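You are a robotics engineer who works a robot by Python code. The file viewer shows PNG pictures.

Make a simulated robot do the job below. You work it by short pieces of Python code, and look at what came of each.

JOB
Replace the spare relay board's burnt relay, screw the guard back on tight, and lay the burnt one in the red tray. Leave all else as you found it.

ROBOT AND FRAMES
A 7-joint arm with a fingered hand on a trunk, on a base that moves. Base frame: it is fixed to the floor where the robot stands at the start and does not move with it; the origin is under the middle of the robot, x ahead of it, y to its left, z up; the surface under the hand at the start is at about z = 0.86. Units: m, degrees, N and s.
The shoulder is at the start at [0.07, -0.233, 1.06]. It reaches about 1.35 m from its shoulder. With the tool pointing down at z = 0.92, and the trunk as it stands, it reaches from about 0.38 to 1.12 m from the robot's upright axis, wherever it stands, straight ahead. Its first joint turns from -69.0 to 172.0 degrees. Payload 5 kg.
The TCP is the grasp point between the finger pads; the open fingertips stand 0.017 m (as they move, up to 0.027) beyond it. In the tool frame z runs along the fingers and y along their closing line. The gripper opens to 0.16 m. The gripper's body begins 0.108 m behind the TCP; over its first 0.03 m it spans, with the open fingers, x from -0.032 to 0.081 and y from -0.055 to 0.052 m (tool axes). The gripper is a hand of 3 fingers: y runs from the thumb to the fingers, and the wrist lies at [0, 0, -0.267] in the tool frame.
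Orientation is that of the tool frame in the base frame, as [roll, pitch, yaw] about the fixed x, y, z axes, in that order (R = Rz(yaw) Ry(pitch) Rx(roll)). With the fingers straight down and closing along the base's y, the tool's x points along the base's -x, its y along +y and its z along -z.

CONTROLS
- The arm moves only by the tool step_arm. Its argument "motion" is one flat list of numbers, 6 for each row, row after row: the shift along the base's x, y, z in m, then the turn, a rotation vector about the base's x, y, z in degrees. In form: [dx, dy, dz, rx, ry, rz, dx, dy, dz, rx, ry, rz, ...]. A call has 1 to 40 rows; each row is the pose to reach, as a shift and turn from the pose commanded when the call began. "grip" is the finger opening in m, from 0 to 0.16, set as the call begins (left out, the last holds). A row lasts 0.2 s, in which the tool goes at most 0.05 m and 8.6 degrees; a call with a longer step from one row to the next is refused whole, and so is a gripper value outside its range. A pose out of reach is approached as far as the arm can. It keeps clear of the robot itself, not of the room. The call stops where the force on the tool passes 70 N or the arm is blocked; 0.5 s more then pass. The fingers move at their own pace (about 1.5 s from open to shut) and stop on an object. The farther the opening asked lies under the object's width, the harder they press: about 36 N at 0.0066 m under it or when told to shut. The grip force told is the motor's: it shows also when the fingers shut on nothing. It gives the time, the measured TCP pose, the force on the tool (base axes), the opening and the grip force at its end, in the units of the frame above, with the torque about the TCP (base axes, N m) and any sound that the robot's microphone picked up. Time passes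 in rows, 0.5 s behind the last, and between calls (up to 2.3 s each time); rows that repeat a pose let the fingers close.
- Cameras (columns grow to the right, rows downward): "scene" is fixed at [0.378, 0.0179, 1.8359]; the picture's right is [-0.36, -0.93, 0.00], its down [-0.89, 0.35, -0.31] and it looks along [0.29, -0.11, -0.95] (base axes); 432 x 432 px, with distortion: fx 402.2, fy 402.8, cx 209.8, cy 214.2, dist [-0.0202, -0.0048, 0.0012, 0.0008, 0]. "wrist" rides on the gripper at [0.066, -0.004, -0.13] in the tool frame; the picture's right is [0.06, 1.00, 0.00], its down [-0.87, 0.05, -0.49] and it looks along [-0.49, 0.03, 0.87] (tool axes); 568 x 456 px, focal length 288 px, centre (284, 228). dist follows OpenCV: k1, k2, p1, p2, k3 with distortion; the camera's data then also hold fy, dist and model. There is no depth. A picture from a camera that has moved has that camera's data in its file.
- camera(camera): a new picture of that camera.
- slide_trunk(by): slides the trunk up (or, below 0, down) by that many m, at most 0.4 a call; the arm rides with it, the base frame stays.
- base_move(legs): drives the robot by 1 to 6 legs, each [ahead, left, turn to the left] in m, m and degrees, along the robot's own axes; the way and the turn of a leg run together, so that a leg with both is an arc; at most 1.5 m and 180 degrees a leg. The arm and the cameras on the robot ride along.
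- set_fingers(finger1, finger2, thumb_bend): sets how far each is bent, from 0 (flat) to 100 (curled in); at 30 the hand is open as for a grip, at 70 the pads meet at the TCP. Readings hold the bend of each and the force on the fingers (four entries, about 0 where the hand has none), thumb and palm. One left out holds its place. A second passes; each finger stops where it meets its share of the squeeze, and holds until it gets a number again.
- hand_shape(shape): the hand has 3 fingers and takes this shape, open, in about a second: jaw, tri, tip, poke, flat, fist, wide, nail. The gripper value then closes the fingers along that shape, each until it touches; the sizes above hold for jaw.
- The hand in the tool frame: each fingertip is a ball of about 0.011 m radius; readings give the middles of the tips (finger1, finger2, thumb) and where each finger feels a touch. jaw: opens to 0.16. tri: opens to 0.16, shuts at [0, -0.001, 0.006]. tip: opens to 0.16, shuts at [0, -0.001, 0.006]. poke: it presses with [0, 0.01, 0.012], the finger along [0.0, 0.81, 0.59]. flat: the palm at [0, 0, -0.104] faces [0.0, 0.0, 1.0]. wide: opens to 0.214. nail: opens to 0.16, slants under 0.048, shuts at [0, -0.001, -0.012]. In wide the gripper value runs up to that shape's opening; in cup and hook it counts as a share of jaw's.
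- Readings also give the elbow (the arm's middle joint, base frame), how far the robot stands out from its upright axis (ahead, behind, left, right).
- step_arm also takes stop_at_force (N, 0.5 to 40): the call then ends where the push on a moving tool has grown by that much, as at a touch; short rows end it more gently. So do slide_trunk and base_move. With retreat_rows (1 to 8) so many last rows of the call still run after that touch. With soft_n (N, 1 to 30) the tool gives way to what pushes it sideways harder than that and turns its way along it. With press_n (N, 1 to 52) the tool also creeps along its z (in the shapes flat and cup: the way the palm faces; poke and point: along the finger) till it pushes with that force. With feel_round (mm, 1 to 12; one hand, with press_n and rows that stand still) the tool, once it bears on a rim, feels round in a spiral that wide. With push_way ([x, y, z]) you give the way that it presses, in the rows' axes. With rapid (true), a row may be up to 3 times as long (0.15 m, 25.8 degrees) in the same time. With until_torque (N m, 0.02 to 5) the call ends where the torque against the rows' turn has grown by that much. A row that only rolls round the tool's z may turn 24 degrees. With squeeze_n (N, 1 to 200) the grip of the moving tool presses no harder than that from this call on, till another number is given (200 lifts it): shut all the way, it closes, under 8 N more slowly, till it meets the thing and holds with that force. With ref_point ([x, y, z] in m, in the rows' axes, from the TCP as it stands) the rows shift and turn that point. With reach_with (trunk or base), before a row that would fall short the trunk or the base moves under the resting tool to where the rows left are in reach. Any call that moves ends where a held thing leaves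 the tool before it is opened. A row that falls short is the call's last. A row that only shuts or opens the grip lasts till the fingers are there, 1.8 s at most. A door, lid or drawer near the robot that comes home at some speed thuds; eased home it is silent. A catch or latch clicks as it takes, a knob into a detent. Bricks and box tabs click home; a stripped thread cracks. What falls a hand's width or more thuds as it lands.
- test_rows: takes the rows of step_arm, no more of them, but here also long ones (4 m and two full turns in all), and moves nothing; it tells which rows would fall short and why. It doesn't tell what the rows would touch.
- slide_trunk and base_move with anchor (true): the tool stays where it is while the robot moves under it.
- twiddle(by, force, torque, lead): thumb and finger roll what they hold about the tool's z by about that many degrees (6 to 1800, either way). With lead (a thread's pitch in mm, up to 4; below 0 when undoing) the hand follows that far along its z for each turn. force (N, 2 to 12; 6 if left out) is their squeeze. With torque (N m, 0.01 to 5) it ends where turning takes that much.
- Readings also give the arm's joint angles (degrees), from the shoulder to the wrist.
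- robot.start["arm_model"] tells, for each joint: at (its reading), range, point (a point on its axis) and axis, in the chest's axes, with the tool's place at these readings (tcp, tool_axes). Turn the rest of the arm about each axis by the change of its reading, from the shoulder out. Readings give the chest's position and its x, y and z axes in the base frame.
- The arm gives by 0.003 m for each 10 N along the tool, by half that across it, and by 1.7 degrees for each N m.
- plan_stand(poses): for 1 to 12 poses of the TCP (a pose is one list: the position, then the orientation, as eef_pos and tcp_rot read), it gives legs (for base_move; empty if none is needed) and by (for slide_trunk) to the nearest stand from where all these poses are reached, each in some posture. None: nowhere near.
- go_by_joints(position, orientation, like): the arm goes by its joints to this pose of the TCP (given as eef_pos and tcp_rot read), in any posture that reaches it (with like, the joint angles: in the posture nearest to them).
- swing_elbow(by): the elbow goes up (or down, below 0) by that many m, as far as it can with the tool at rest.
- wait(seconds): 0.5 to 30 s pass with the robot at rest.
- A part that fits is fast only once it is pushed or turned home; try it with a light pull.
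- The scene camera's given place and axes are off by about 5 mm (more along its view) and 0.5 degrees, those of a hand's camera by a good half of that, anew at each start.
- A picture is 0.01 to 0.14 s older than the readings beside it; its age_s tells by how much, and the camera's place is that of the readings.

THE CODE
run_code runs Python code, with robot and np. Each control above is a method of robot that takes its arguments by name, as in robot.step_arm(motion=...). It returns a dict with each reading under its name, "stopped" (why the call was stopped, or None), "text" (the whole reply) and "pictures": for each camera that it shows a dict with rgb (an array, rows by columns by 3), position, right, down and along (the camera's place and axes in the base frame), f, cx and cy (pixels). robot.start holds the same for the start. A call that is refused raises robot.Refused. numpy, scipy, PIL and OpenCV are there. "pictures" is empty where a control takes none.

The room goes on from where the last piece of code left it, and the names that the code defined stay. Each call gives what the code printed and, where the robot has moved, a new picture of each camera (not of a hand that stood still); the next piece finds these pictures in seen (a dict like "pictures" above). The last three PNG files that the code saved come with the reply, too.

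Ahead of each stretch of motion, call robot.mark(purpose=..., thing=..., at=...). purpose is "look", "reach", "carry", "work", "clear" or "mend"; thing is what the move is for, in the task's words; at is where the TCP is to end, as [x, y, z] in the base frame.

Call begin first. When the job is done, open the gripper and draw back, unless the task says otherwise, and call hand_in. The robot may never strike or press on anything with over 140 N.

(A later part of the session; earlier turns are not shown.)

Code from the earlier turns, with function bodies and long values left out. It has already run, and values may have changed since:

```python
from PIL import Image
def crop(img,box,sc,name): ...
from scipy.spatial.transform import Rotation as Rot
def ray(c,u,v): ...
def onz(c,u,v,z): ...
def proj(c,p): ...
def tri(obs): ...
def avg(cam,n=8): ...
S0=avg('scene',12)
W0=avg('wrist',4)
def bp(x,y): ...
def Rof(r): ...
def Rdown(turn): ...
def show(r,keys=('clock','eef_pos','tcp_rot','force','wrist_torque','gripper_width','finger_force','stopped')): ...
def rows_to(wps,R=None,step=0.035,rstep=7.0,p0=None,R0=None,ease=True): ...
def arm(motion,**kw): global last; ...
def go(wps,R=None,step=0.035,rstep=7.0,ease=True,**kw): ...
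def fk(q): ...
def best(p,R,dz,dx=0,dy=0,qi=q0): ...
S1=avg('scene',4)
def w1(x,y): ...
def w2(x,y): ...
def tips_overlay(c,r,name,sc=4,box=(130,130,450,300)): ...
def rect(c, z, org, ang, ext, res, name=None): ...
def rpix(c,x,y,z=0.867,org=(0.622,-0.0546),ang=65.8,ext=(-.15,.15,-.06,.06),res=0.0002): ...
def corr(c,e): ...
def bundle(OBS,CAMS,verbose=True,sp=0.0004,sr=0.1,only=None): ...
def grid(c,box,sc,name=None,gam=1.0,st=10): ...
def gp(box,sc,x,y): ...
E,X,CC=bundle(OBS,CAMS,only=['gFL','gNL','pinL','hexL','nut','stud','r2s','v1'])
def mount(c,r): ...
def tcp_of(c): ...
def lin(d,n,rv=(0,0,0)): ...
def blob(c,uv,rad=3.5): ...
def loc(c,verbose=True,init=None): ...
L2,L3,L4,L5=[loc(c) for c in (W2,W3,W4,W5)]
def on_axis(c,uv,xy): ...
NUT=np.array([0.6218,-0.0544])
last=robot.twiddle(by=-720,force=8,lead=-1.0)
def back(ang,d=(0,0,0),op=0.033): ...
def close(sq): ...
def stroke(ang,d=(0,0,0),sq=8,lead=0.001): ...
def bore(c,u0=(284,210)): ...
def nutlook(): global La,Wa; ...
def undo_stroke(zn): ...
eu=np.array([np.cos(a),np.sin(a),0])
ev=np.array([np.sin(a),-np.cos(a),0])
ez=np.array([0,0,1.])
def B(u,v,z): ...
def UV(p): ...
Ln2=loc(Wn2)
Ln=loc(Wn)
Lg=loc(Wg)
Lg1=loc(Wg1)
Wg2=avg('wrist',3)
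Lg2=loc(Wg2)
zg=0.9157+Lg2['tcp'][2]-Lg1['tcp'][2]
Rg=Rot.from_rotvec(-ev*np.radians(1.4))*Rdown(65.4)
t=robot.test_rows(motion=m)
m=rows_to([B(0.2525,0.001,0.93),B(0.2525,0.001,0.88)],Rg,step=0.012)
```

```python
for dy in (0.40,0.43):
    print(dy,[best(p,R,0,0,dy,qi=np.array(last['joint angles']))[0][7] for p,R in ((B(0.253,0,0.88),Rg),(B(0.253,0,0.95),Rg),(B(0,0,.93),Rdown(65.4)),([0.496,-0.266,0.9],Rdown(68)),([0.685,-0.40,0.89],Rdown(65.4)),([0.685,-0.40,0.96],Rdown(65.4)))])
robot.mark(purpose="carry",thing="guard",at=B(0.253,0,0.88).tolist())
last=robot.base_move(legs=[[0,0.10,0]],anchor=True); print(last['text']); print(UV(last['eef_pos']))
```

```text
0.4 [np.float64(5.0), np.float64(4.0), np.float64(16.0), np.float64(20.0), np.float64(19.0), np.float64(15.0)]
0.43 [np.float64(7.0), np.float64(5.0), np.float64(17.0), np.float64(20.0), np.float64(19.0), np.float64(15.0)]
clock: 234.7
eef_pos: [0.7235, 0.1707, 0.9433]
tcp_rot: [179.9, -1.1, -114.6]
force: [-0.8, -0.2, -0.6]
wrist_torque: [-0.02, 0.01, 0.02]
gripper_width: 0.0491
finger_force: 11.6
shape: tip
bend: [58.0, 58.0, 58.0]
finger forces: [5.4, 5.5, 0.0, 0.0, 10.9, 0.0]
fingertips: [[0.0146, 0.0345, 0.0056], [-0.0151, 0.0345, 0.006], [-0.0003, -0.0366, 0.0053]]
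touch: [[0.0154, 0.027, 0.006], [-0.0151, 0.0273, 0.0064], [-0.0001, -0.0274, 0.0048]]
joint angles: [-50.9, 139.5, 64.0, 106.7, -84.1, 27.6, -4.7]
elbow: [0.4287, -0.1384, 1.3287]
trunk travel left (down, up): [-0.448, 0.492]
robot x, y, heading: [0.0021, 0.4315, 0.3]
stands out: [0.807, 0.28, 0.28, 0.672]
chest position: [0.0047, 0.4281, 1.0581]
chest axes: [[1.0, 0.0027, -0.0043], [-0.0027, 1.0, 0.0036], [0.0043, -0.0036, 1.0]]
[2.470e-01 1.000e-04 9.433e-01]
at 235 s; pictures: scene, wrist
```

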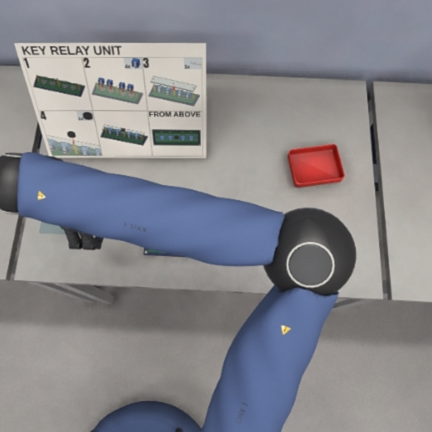

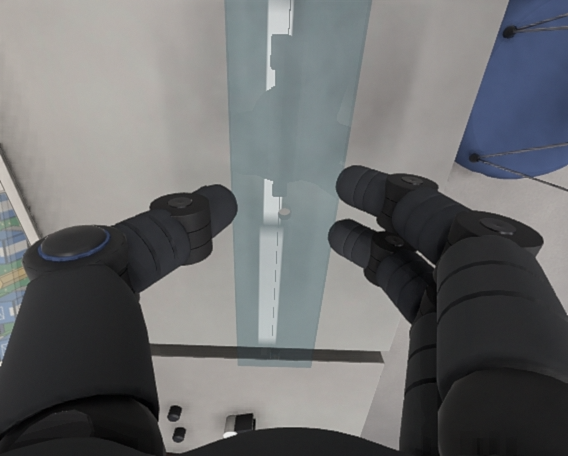

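```python
m=rows_to([B(0.2535,0.001,0.935),B(0.2535,0.001,0.892)],Rg,step=0.012)
arm(m,stop_at_force=3); print(UV(last['eef_pos']),last['joint angles'],[l for l in last['text'].split('\n') if 'reach' in l])
Wg3=avg('wrist',3); Sg=avg('scene',6); print(UV(tcp_of(Wg3)[0])); grid(Sg,(20,180,200,280),7,'a.png')
```

```text
{'clock': 237.3, 'eef_pos': [0.7257, 0.1769, 0.8939], 'tcp_rot': [179.9, -1.2, -114.5], 'force': [0.5, -0.4, -0.1], 'wrist_torque': [0.01, 0.01, -0.04], 'gripper_width': 0.0491, 'finger_force': 12.0, 'stopped': None}
[ 2.536e-01 -5.000e-04  8.939e-01] [-47.1, 142.8, 51.9, 109.1, -71.7, 27.8, -0.5] []
[ 0.2531 -0.0014  0.894 ]
at 237 s; pictures: scene, wrist, a.png
```

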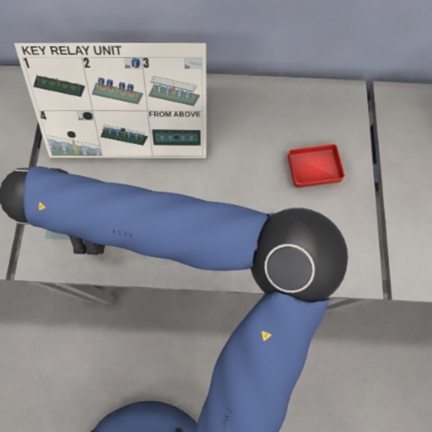

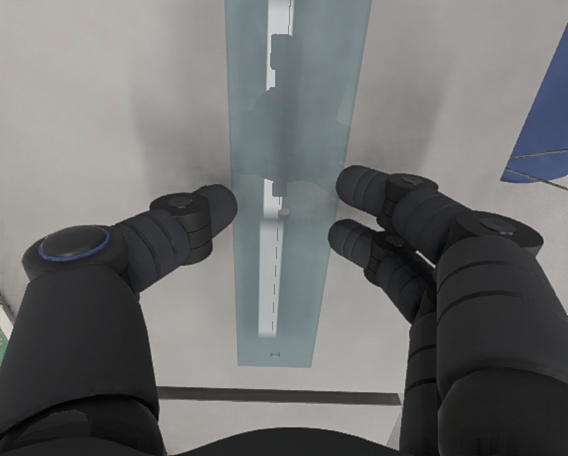

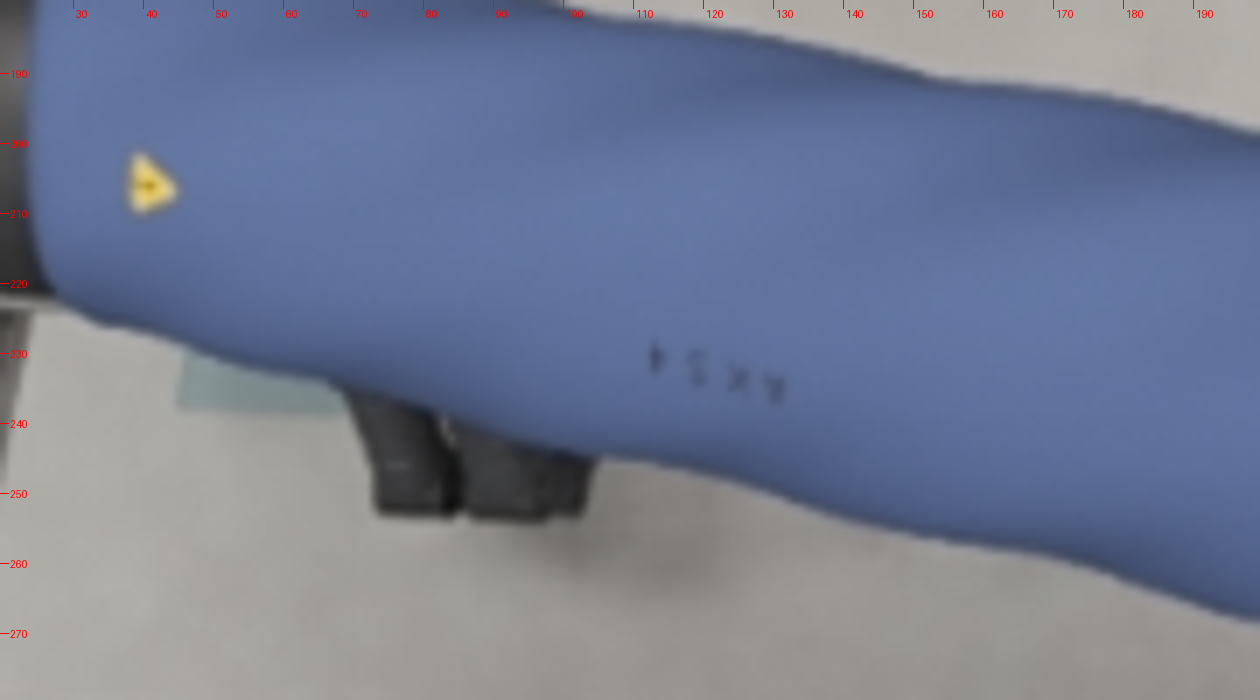

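```python
d=-0.0015*eu+0.001*ev+np.array([0,0,-0.019])
arm(lin(d,8),stop_at_force=2.5); print(UV(last['eef_pos']),last['finger forces'],last.get('touch'))
Wg4=avg('wrist',3); print(UV(tcp_of(Wg4)[0]))
```

```text
{'clock': 239.4, 'eef_pos': [0.727, 0.1747, 0.8799], 'tcp_rot': [179.8, -1.1, -114.6], 'force': [-0.2, 1.0, -0.5], 'wrist_torque': [0.01, 0.0, -0.01], 'gripper_width': 0.0492, 'finger_force': 12.2, 'stopped': "stopped in row 8: the force on the tool changed by as much as was asked; the commanded pose now lies on the row's line, as far along as the tool got"}
[0.2521 0.0016 0.8799] [5.3, 6.1, 0.0, 0.0, 11.0, 0.0] [[0.0144, 0.0269, 0.0061], [-0.0163, 0.0283, 0.0074], [-0.0004, -0.0271, 0.0045]]
[2.518e-01 4.000e-04 8.807e-01]
at 239 s; pictures: scene, wrist
```

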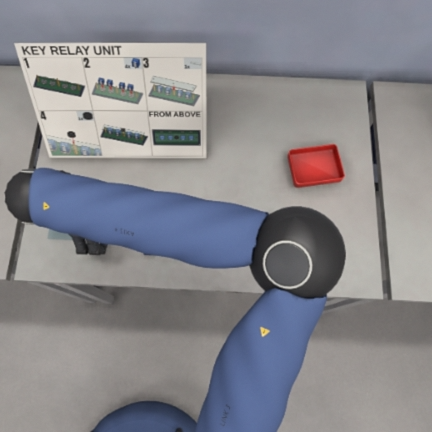

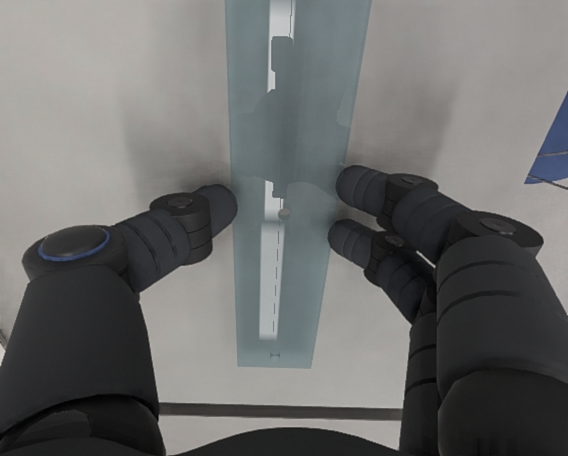

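```python
GP=np.array(last['eef_pos'])
robot.mark(purpose="clear",thing="guard",at=B(0.245,0,0.93).tolist())
arm([0,0,0,0,0,0]*2,grip=0.064); Wg5=avg('wrist',3); rg5=last
grid(Wg5,(200,150,380,390),5,'a.png',gam=1.2)
```

```text
{'clock': 240.8, 'eef_pos': [0.7269, 0.1749, 0.8802], 'tcp_rot': [179.9, -1.1, -114.6], 'force': [0.1, 0.3, -0.1], 'wrist_torque': [-0.01, -0.01, -0.03], 'gripper_width': 0.0629, 'finger_force': 0.0, 'stopped': None}
at 241 s; pictures: scene, wrist, a.png
```

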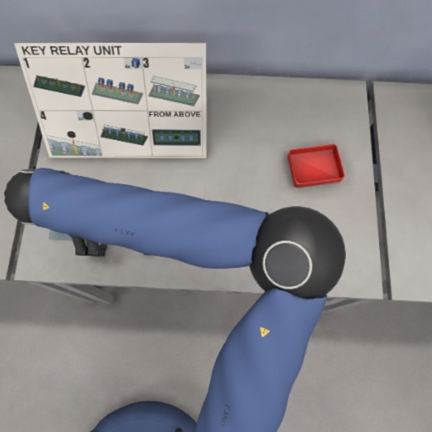

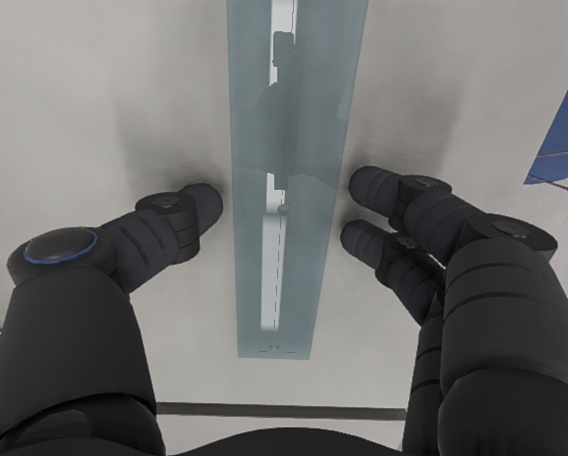

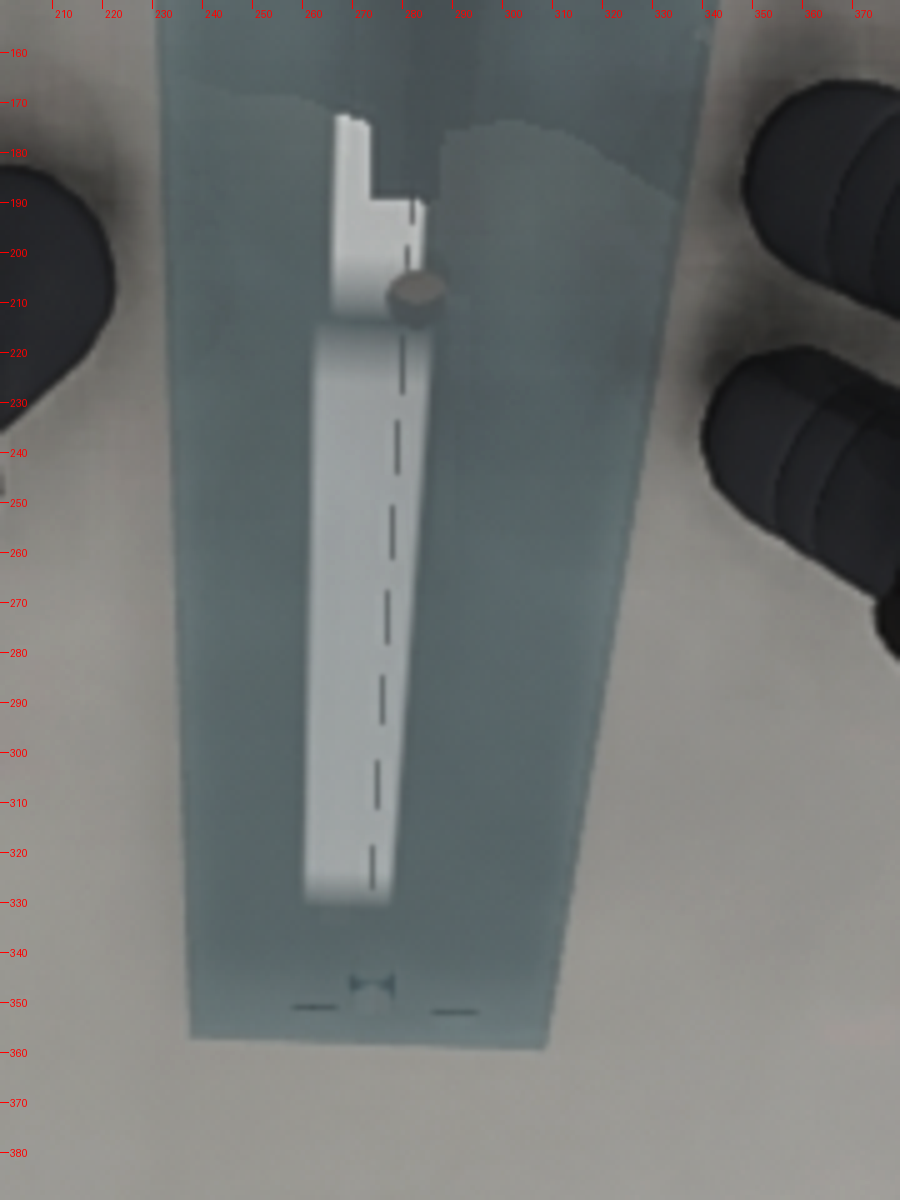

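```python
ims=[rect(c,0.9097,NUT,65.7,(-.11,.0,-.025,.025),0.0001) for c in (L2,Lg,Lg2)]
Image.fromarray(np.vstack(ims)).save('a.png')
rect(Ln,0.9045,NUT,65.7,(-.29,-.19,-.07,.02),0.0001,'b.png');
def b7(x,y): return gp((400,0),7,x,y)
print(tri([(Ln,*b7(382,952)),(Ln2,468,142),(S0,*bp(1070,377))]))
for n,p in (('bl',(83,842)),('br',(286,76))): print(n,UV(onz(Ln,*b7(*p),0.862)))
for z in (0.872,0.874,0.876): print(z,[UV(onz(Ln,*b7(*p),z)) for p in ((157,869),(393,35),(1158,97),(803,914),(347,723),(497,252))])
for z in (0.898,0.9,0.902,0.904): print(z,[UV(onz(Ln,*b7(*p),z)) for p in ((566,781),(775,204),(1018,810))])
```

```text
(array([ 0.50517683, -0.23989411,  0.8659615 ]), [array([-2.8,  3.5]), array([-2.5,  2.7]), array([1.4, 0.6])])
bl [-0.2249 -0.0074  0.862 ]
br [-0.2721 -0.0074  0.862 ]
0.872 [array([-0.2247, -0.0088,  0.872 ]), array([-0.2729, -0.0089,  0.872 ]), array([-0.2728, -0.0571,  0.872 ]), array([-0.2244, -0.0572,  0.872 ]), array([-0.2351, -0.0193,  0.872 ]), array([-0.2626, -0.0193,  0.872 ])]
0.874 [array([-0.225 , -0.0079,  0.874 ]), array([-0.2725, -0.0079,  0.874 ]), array([-0.2725, -0.0555,  0.874 ]), array([-0.2247, -0.0556,  0.874 ]), array([-0.2352, -0.0182,  0.874 ]), array([-0.2623, -0.0182,  0.874 ])]
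0.876 [array([-0.2253, -0.0069,  0.876 ]), array([-0.2722, -0.0069,  0.876 ]), array([-0.2721, -0.0539,  0.876 ]), array([-0.225, -0.054,  0.876]), array([-0.2354, -0.0171,  0.876 ]), array([-0.2621, -0.0171,  0.876 ])]
0.898 [array([-0.2347, -0.019 ,  0.898 ]), array([-0.2626, -0.0187,  0.898 ]), array([-0.2347, -0.0465,  0.898 ])]
0.9 [array([-0.2348, -0.0176,  0.9   ]), array([-0.2624, -0.0174,  0.9   ]), array([-0.2349, -0.0448,  0.9   ])]
0.902 [array([-0.235 , -0.0163,  0.902 ]), array([-0.2621, -0.0161,  0.902 ]), array([-0.235, -0.043,  0.902])]
0.904 [array([-0.2352, -0.015 ,  0.904 ]), array([-0.2618, -0.0148,  0.904 ]), array([-0.2352, -0.0412,  0.904 ])]
at 241 s; pictures: a.png, b.png
```

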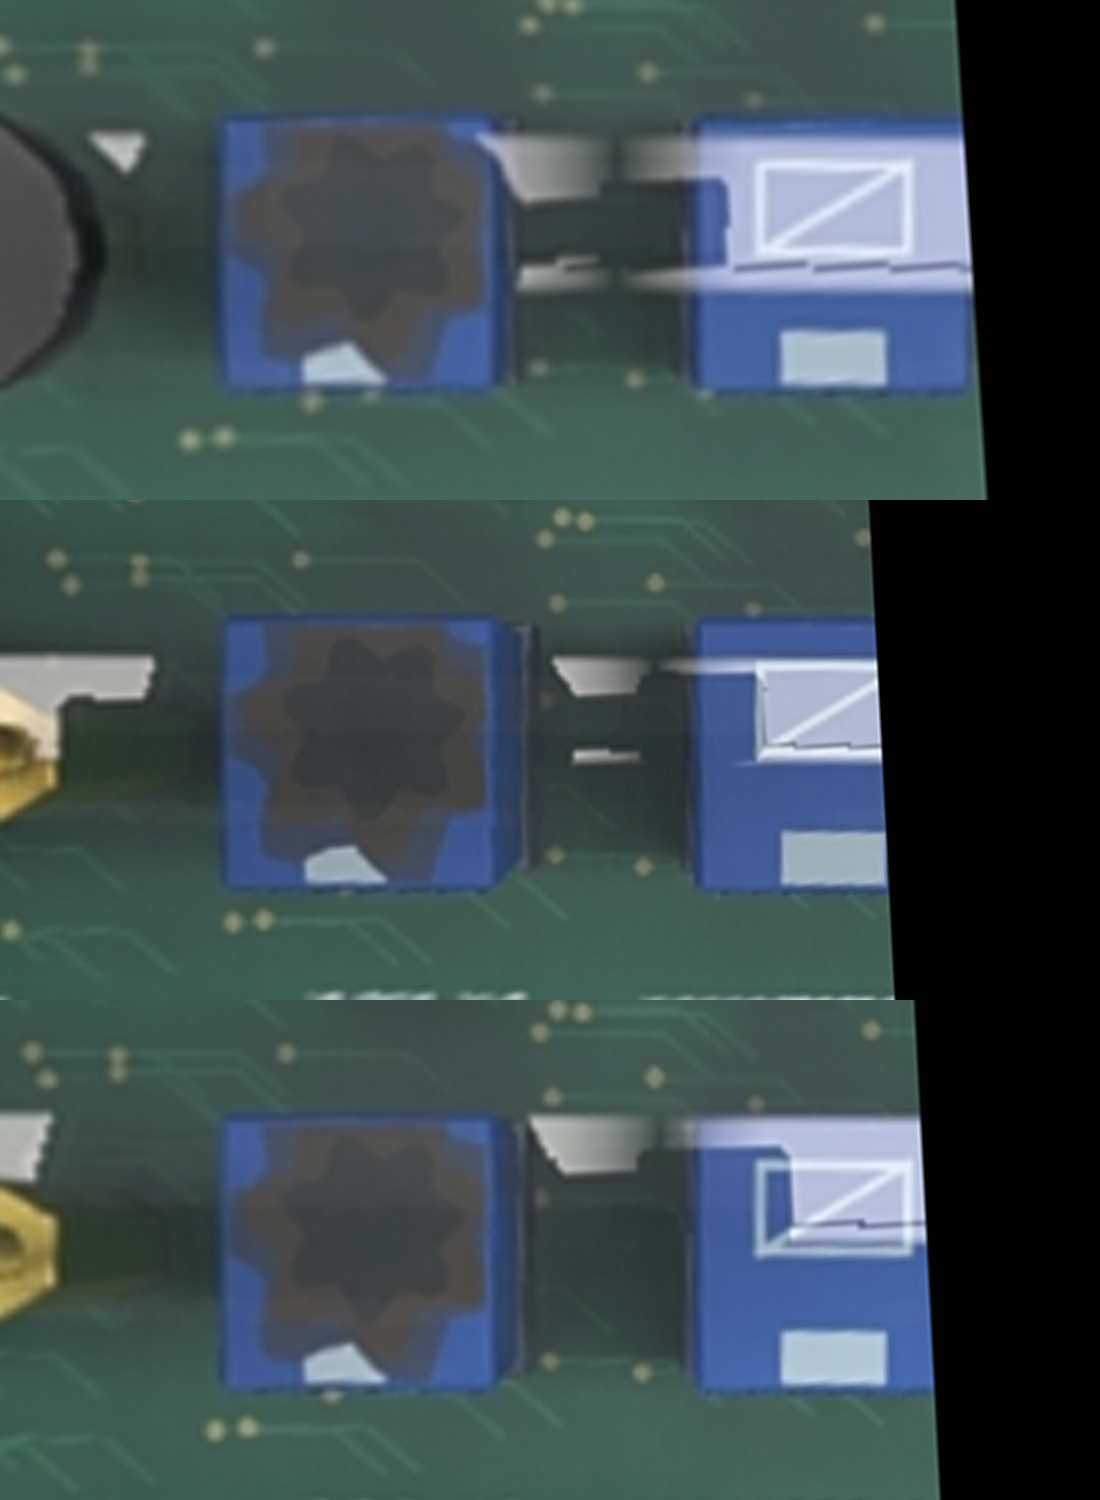

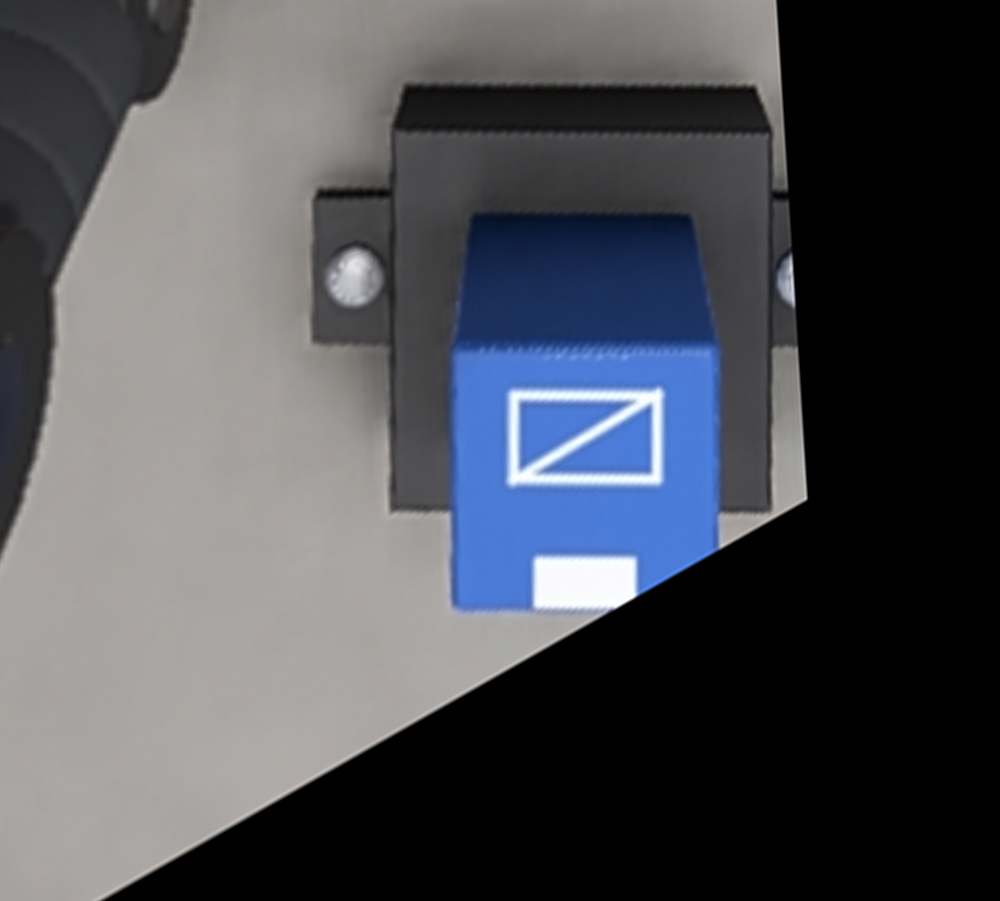

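```python
BR=np.array([-0.0358,-0.0003])
robot.mark(purpose="reach",thing="burnt relay",at=B(BR[0],BR[1]-0.001,0.9035).tolist())
m=rows_to([B(0.25,0,0.955),B(BR[0]+0.01,-0.001,0.96),B(BR[0],BR[1]-0.001,0.932)],Rdown(65.45),step=0.035)
t=robot.test_rows(motion=m); print(t['text'])
if 'would fall short' not in t['text']:
    arm(m); print(UV(last['eef_pos']),last['joint angles'])
    Wb=avg('wrist',3); Lb=loc(Wb); print(UV(Lb['tcp'])); rect(Lb,0.9097,NUT,65.7,(-.11,.04,-.05,.05),0.0001,'a.png');
    rect(Lb,0.872,NUT,65.7,(.06,.40,-.06,.06),0.00025,'b.png');
```

```text
every row is in reach
fingertips at the last pose, as now bent (base frame): [[0.562, -0.083, 0.925], [0.574, -0.055, 0.924], [0.646, -0.105, 0.927]]
{'clock': 243.9, 'eef_pos': [0.6048, -0.0858, 0.9296], 'tcp_rot': [179.8, -0.4, -114.6], 'force': [0.4, 0.8, 0.0], 'wrist_torque': [-0.02, -0.01, 0.01], 'gripper_width': 0.0629, 'finger_force': 0.1, 'stopped': None}
[-0.0356 -0.0026  0.9296] [-15.7, 129.0, 16.0, 116.0, -69.0, 31.1, -22.5]
n 25 rms 0.11549999999999999 shift [-0.3  1.5  0.7] [ 0.04  0.03 -0.04] tcp [ 0.6033 -0.0862  0.9304] [ 1.7974e+02 -1.6000e-01 -1.1445e+02]
[-0.0366 -0.0038  0.9304]
at 244 s; pictures: scene, wrist, a.png, b.png
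```

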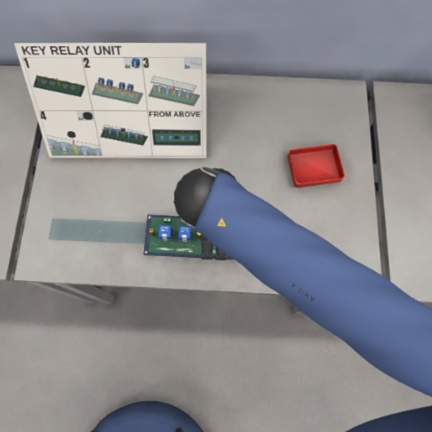

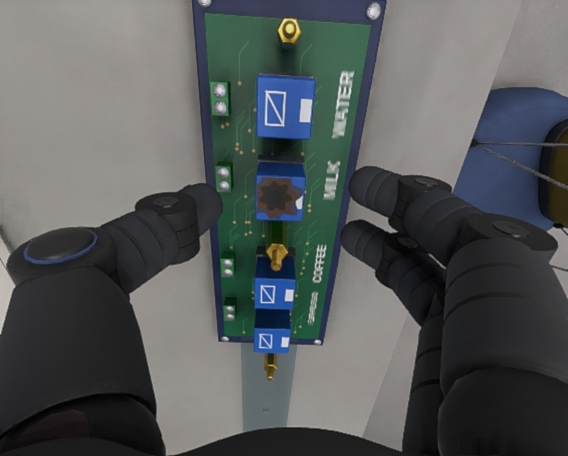

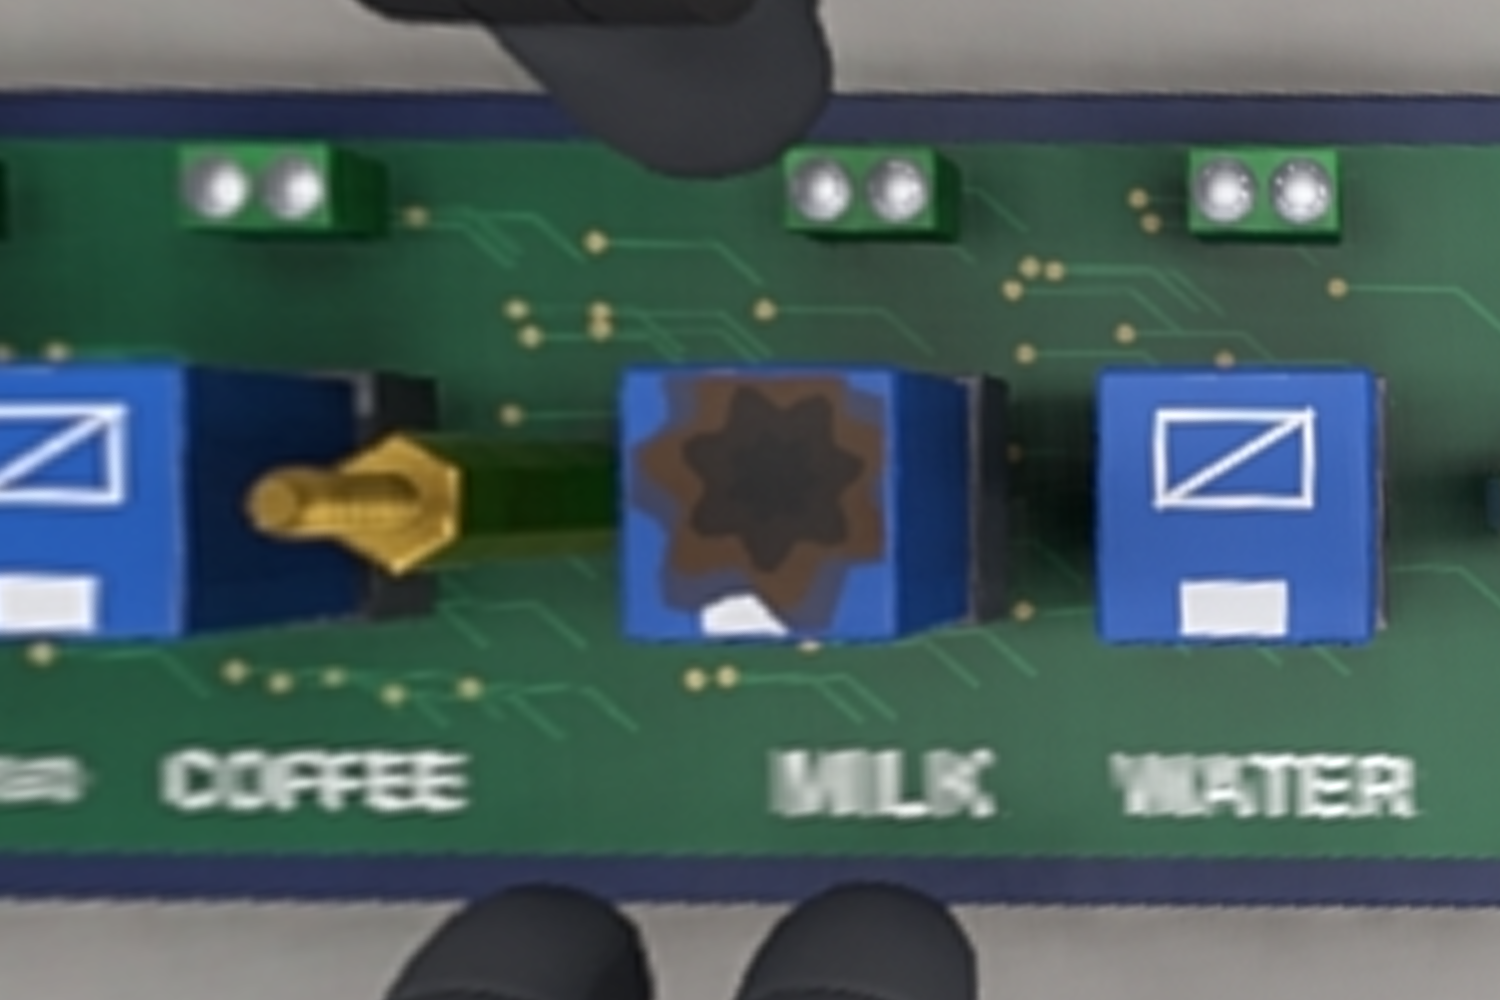

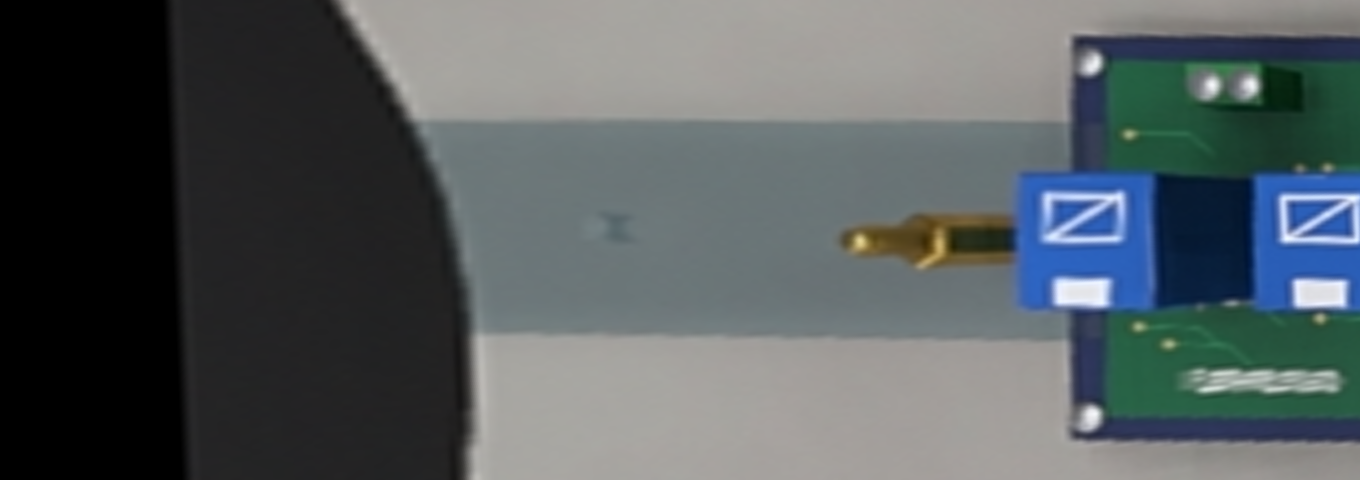

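```python
def rel(d,fr=(0.2,0.45,0.7,0.9,1.0),rv=(0,0,0),lat=None):
    d=np.array(d,float); m=[]
    for f in fr:
        g=min(1,2*f); m+=[d[0]*g,d[1]*g,d[2]*f]+list(np.array(rv)*g)
    return [float(x) for x in m]
def rerr(Rt,R): return (Rt*R.inv()).as_rotvec(degrees=True)
d=B(BR[0]+0.0007,BR[1]-0.0008,0.9035)-Lb['tcp']; print(d,rerr(Rdown(65.45),Lb['R']))
arm(rel(d,rv=rerr(Rdown(65.45),Lb['R'])*0.7),grip=0.04,stop_at_force=6)
Wb=avg('wrist',3); Lb=loc(Wb); print(UV(Lb['tcp'])); rect(Lb,0.898,NUT,65.7,(-.11,.04,-.05,.05),0.0001,'a.png');
```

```text
[ 0.00305826  0.00023441 -0.02693896] [ 0.0393038  -0.30465212 -0.1013565 ]
{'clock': 245.5, 'eef_pos': [0.6088, -0.0871, 0.905], 'tcp_rot': [-179.7, -0.3, -114.5], 'force': [-0.3, 0.3, -0.3], 'wrist_torque': [0.01, 0.02, -0.01], 'gripper_width': 0.0415, 'finger_force': 0.1, 'stopped': None}
n 24 rms 0.069 shift [-0.8 -0.5  1.6] [ 0.01 -0.03 -0.02] tcp [ 0.6074 -0.087   0.9053] [-179.81   -0.18 -114.45]
[-3.570e-02  3.000e-04  9.053e-01]
at 246 s; pictures: scene, wrist, a.png
```

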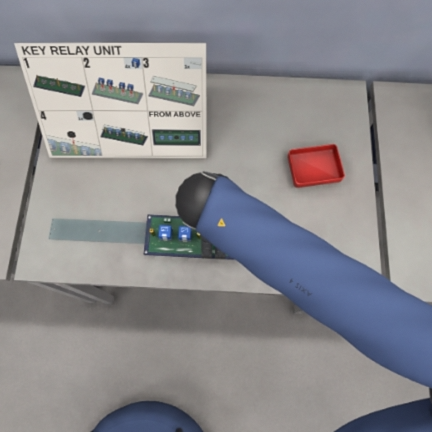

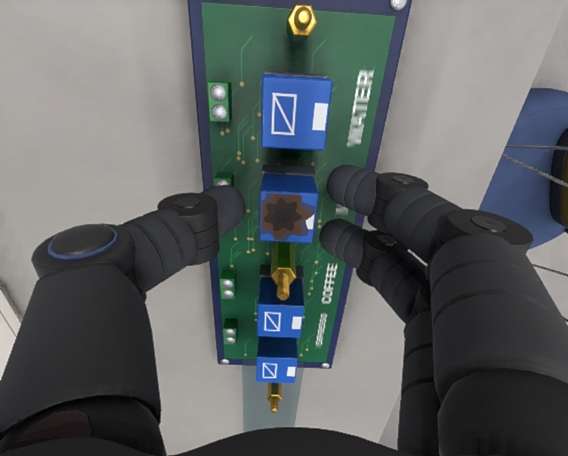

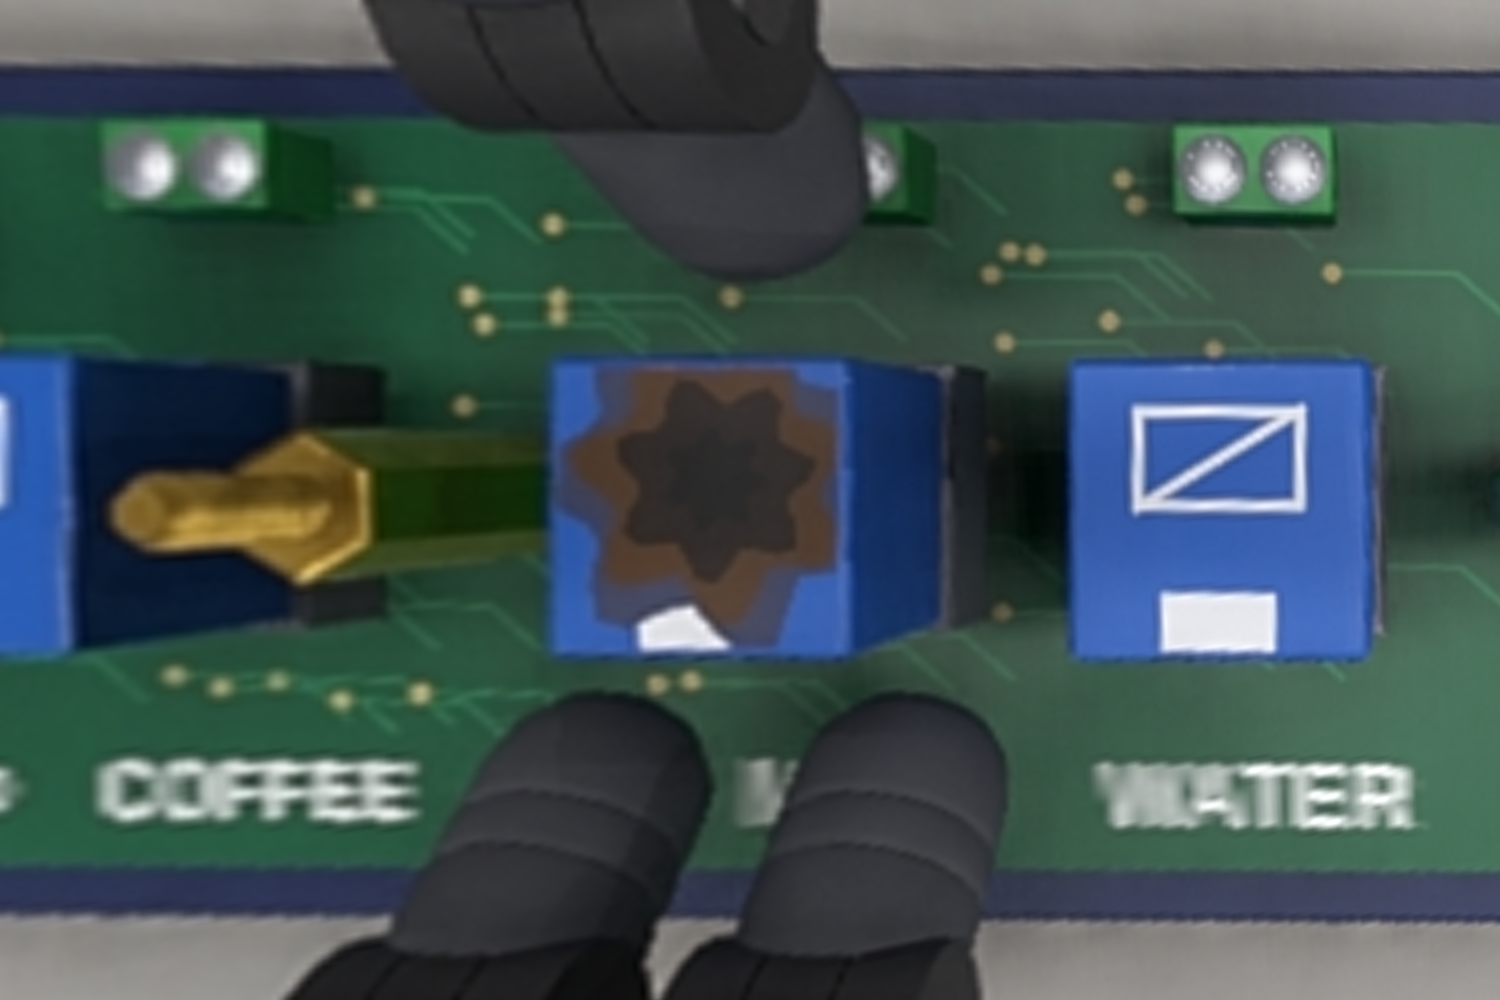

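```python
d=-0.0015*ev+0.0003*eu-0.0015*ez
arm(([float(x) for x in d]+[0,0,0])*5,grip=0.0,squeeze_n=25); print(last['finger forces'],last['fingertips'],last.get('touch'),last.get('mean force'))
Wb1=avg('wrist',3); Lb1=loc(Wb1); print(UV(Lb1['tcp'])); rb1=last; rect(Lb1,0.898,NUT,65.7,(-.11,.04,-.05,.05),0.0001,'a.png');
```

```text
{'clock': 247.5, 'eef_pos': [0.6079, -0.0854, 0.9029], 'tcp_rot': [-179.8, -0.3, -114.5], 'force': [-1.2, -0.6, -0.9], 'wrist_torque': [0.02, 0.04, -0.01], 'gripper_width': 0.0267, 'finger_force': 24.8, 'stopped': None}
[10.6, 9.7, 0.0, 0.0, 19.6, 0.1] [[0.0148, 0.0219, 0.0056], [-0.0158, 0.0219, 0.0048], [0.0005, -0.0222, 0.0035]] [[0.0135, 0.0149, 0.0059], [-0.0137, 0.0152, 0.0053], [0.0003, -0.0142, 0.0042]] [-0.52, 0.16, 0.21]
n 20 rms 0.0975 shift [ 0.3  0.7 -0. ] [ 0.02 -0.05 -0.04] tcp [ 0.6066 -0.0863  0.9036] [-179.91   -0.2  -114.45]
[-3.530e-02 -7.000e-04  9.036e-01]
at 248 s; pictures: scene, wrist, a.png
```

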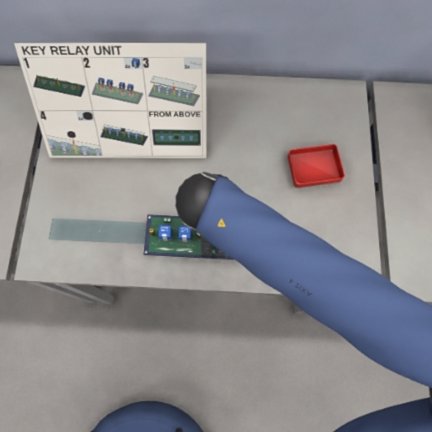

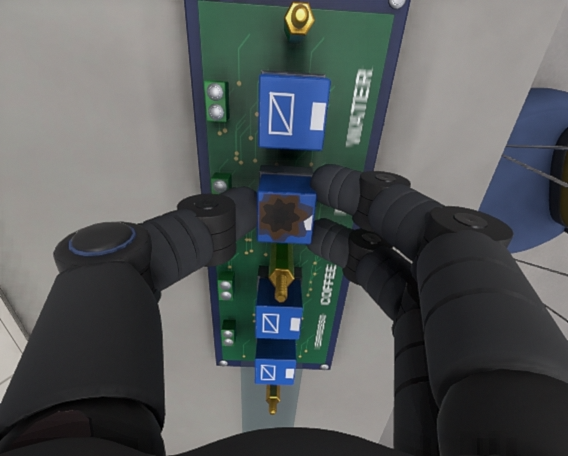

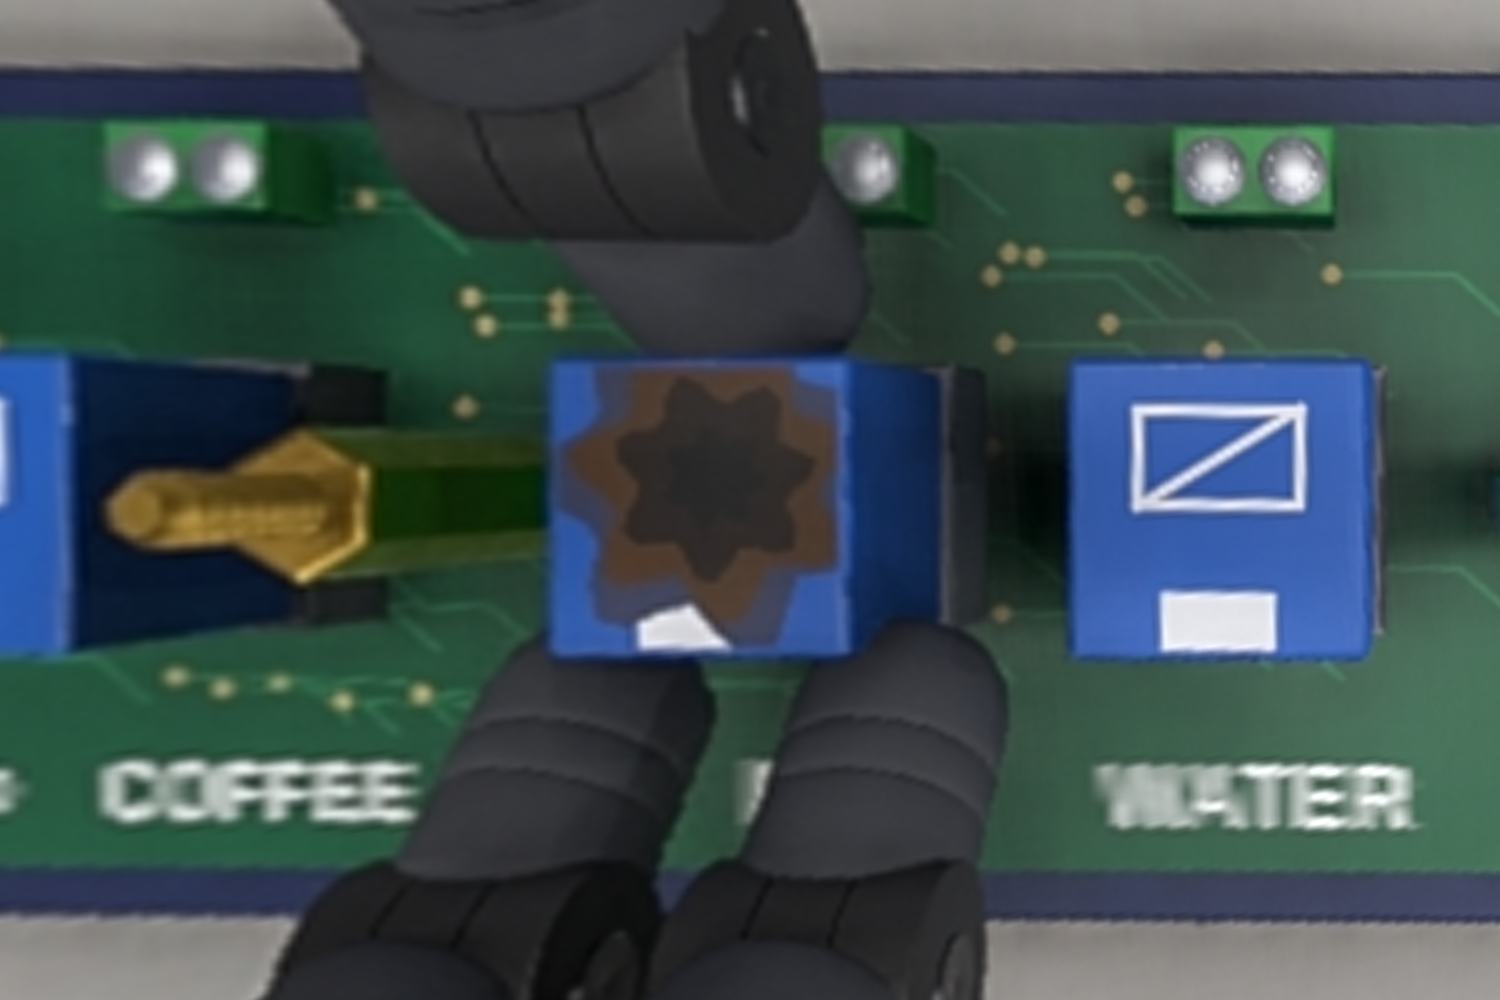

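```python
robot.mark(purpose="work",thing="burnt relay",at=B(BR[0],BR[1],0.925).tolist())
arm(lin([0,0,0.022],10),stop_at_force=32); print(last['text'])
Wb2=avg('wrist',3); Lb2=loc(Wb2); print(UV(Lb2['tcp'])); grid(Wb2,(225,130,345,260),8,'a.png',gam=.7)
```

```text
{'clock': 250.2, 'eef_pos': [0.6087, -0.0862, 0.9251], 'tcp_rot': [-179.7, -0.3, -114.5], 'force': [0.1, -0.4, -0.8], 'wrist_torque': [0.01, 0.0, -0.03], 'gripper_width': 0.0261, 'finger_force': 24.8, 'stopped': None}
clock: 250.2
eef_pos: [0.6087, -0.0862, 0.9251]
tcp_rot: [-179.7, -0.3, -114.5]
force: [0.1, -0.4, -0.8]
wrist_torque: [0.01, 0.0, -0.03]
gripper_width: 0.0261
finger_force: 24.8
shape: tip
bend: [64.0, 64.0, 64.0]
finger forces: [10.8, 9.8, 0.0, 0.1, 20.6, 0.0]
fingertips: [[0.0148, 0.0219, 0.0056], [-0.014, 0.0216, 0.0064], [0.0005, -0.0222, 0.0035]]
touch: [[0.0134, 0.014, 0.006], [-0.0135, 0.0144, 0.0054], [0.0002, -0.014, 0.0041]]
joint angles: [-16.2, 129.0, 16.0, 116.0, -68.2, 30.3, -22.1]
elbow: [0.2071, -0.2295, 1.3953]
joints allow a turn about the tool's z of: [190.0, -150.0]
trunk travel left (down, up): [-0.448, 0.492]
robot x, y, heading: [0.0021, 0.4313, 0.3]
stands out: [0.684, 0.28, 0.28, 0.772]
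chest position: [0.0027, 0.4258, 1.0573]
chest axes: [[1.0, 0.0027, -0.0029], [-0.0026, 1.0, 0.0053], [0.0029, -0.0053, 1.0]]
heard: pop
n 21 rms 0.2145 shift [ 0.  -0.3  0.7] [ 0.01 -0.02  0.01] tcp [ 0.6073 -0.0861  0.9255] [-179.75   -0.21 -114.47]
[-3.480e-02 -2.000e-04  9.255e-01]
at 250 s; pictures: scene, wrist, a.png
```

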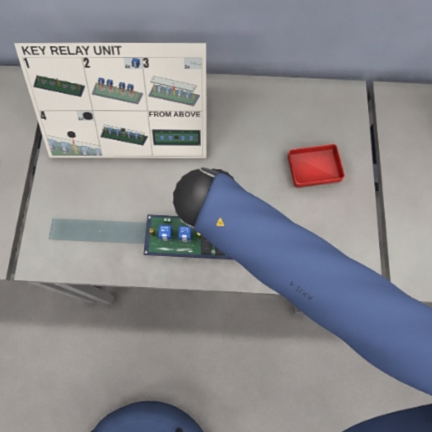

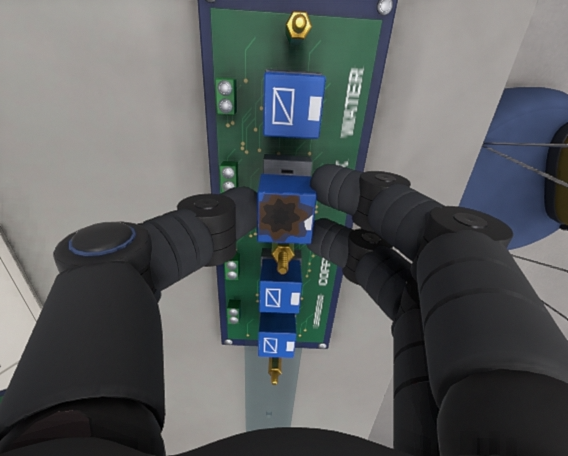

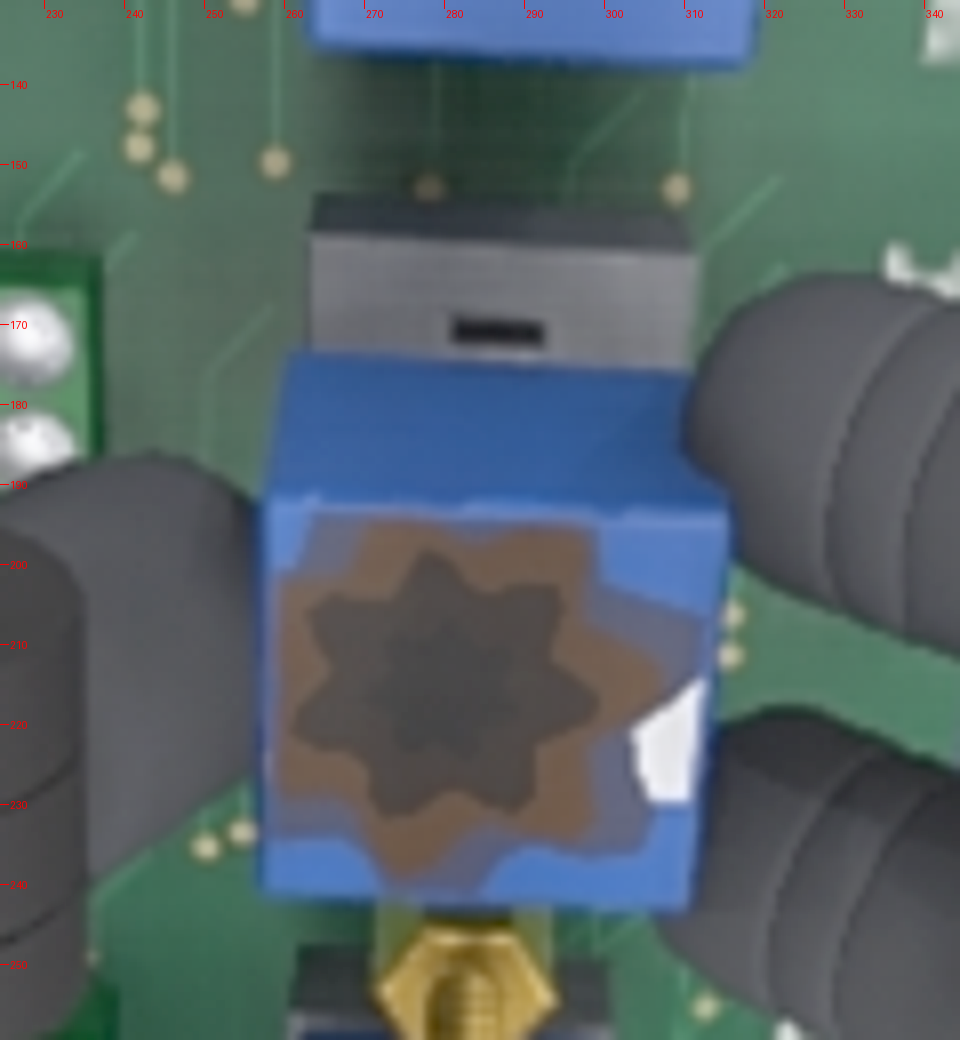

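```python
c0=corr(W0,E)
T=[tri([(S1,*a),(c0,*b)])[0] for a,b in (((345,178),(224,102)),((294,187),(343,137)),((288,152),(315,219)),((336,144),(209,190)))]
print(np.round(T,4)); TC=np.mean(T,0); print(TC,UV(TC))
TP=np.r_[TC[:2],0.894]
robot.mark(purpose="carry",thing="burnt relay",at=TP.tolist())
p=np.array(last['eef_pos'])
m=rows_to([p+[0,0,0.045],np.r_[TC[:2],0.97],np.r_[TC[:2],0.915]],Rdown(65.45),step=0.035)
t=robot.test_rows(motion=m); print(t['text'])
if 'would fall short' not in t['text']:
    arm(m); print(last['joint angles'])
```

```text
[[ 0.6277 -0.4529  0.8869]
 [ 0.6587 -0.3272  0.8653]
 [ 0.7529 -0.3495  0.879 ]
 [ 0.7255 -0.478   0.8782]]
[ 0.6912004  -0.40191221  0.87736321] [-0.2882  0.2063  0.8774]
every row is in reach
fingertips at the last pose, as now bent (base frame): [[0.664, -0.406, 0.909], [0.677, -0.378, 0.909], [0.71, -0.41, 0.911]]
{'clock': 253.8, 'eef_pos': [0.6909, -0.4018, 0.9144], 'tcp_rot': [179.8, 0.0, -114.3], 'force': [0.0, -0.2, 0.3], 'wrist_torque': [0.05, 0.0, -0.02], 'gripper_width': 0.0259, 'finger_force': 24.8, 'stopped': None}
[-29.0, 130.7, 1.5, 74.5, -66.2, 42.1, -60.1]
at 254 s; pictures: scene, wrist
```

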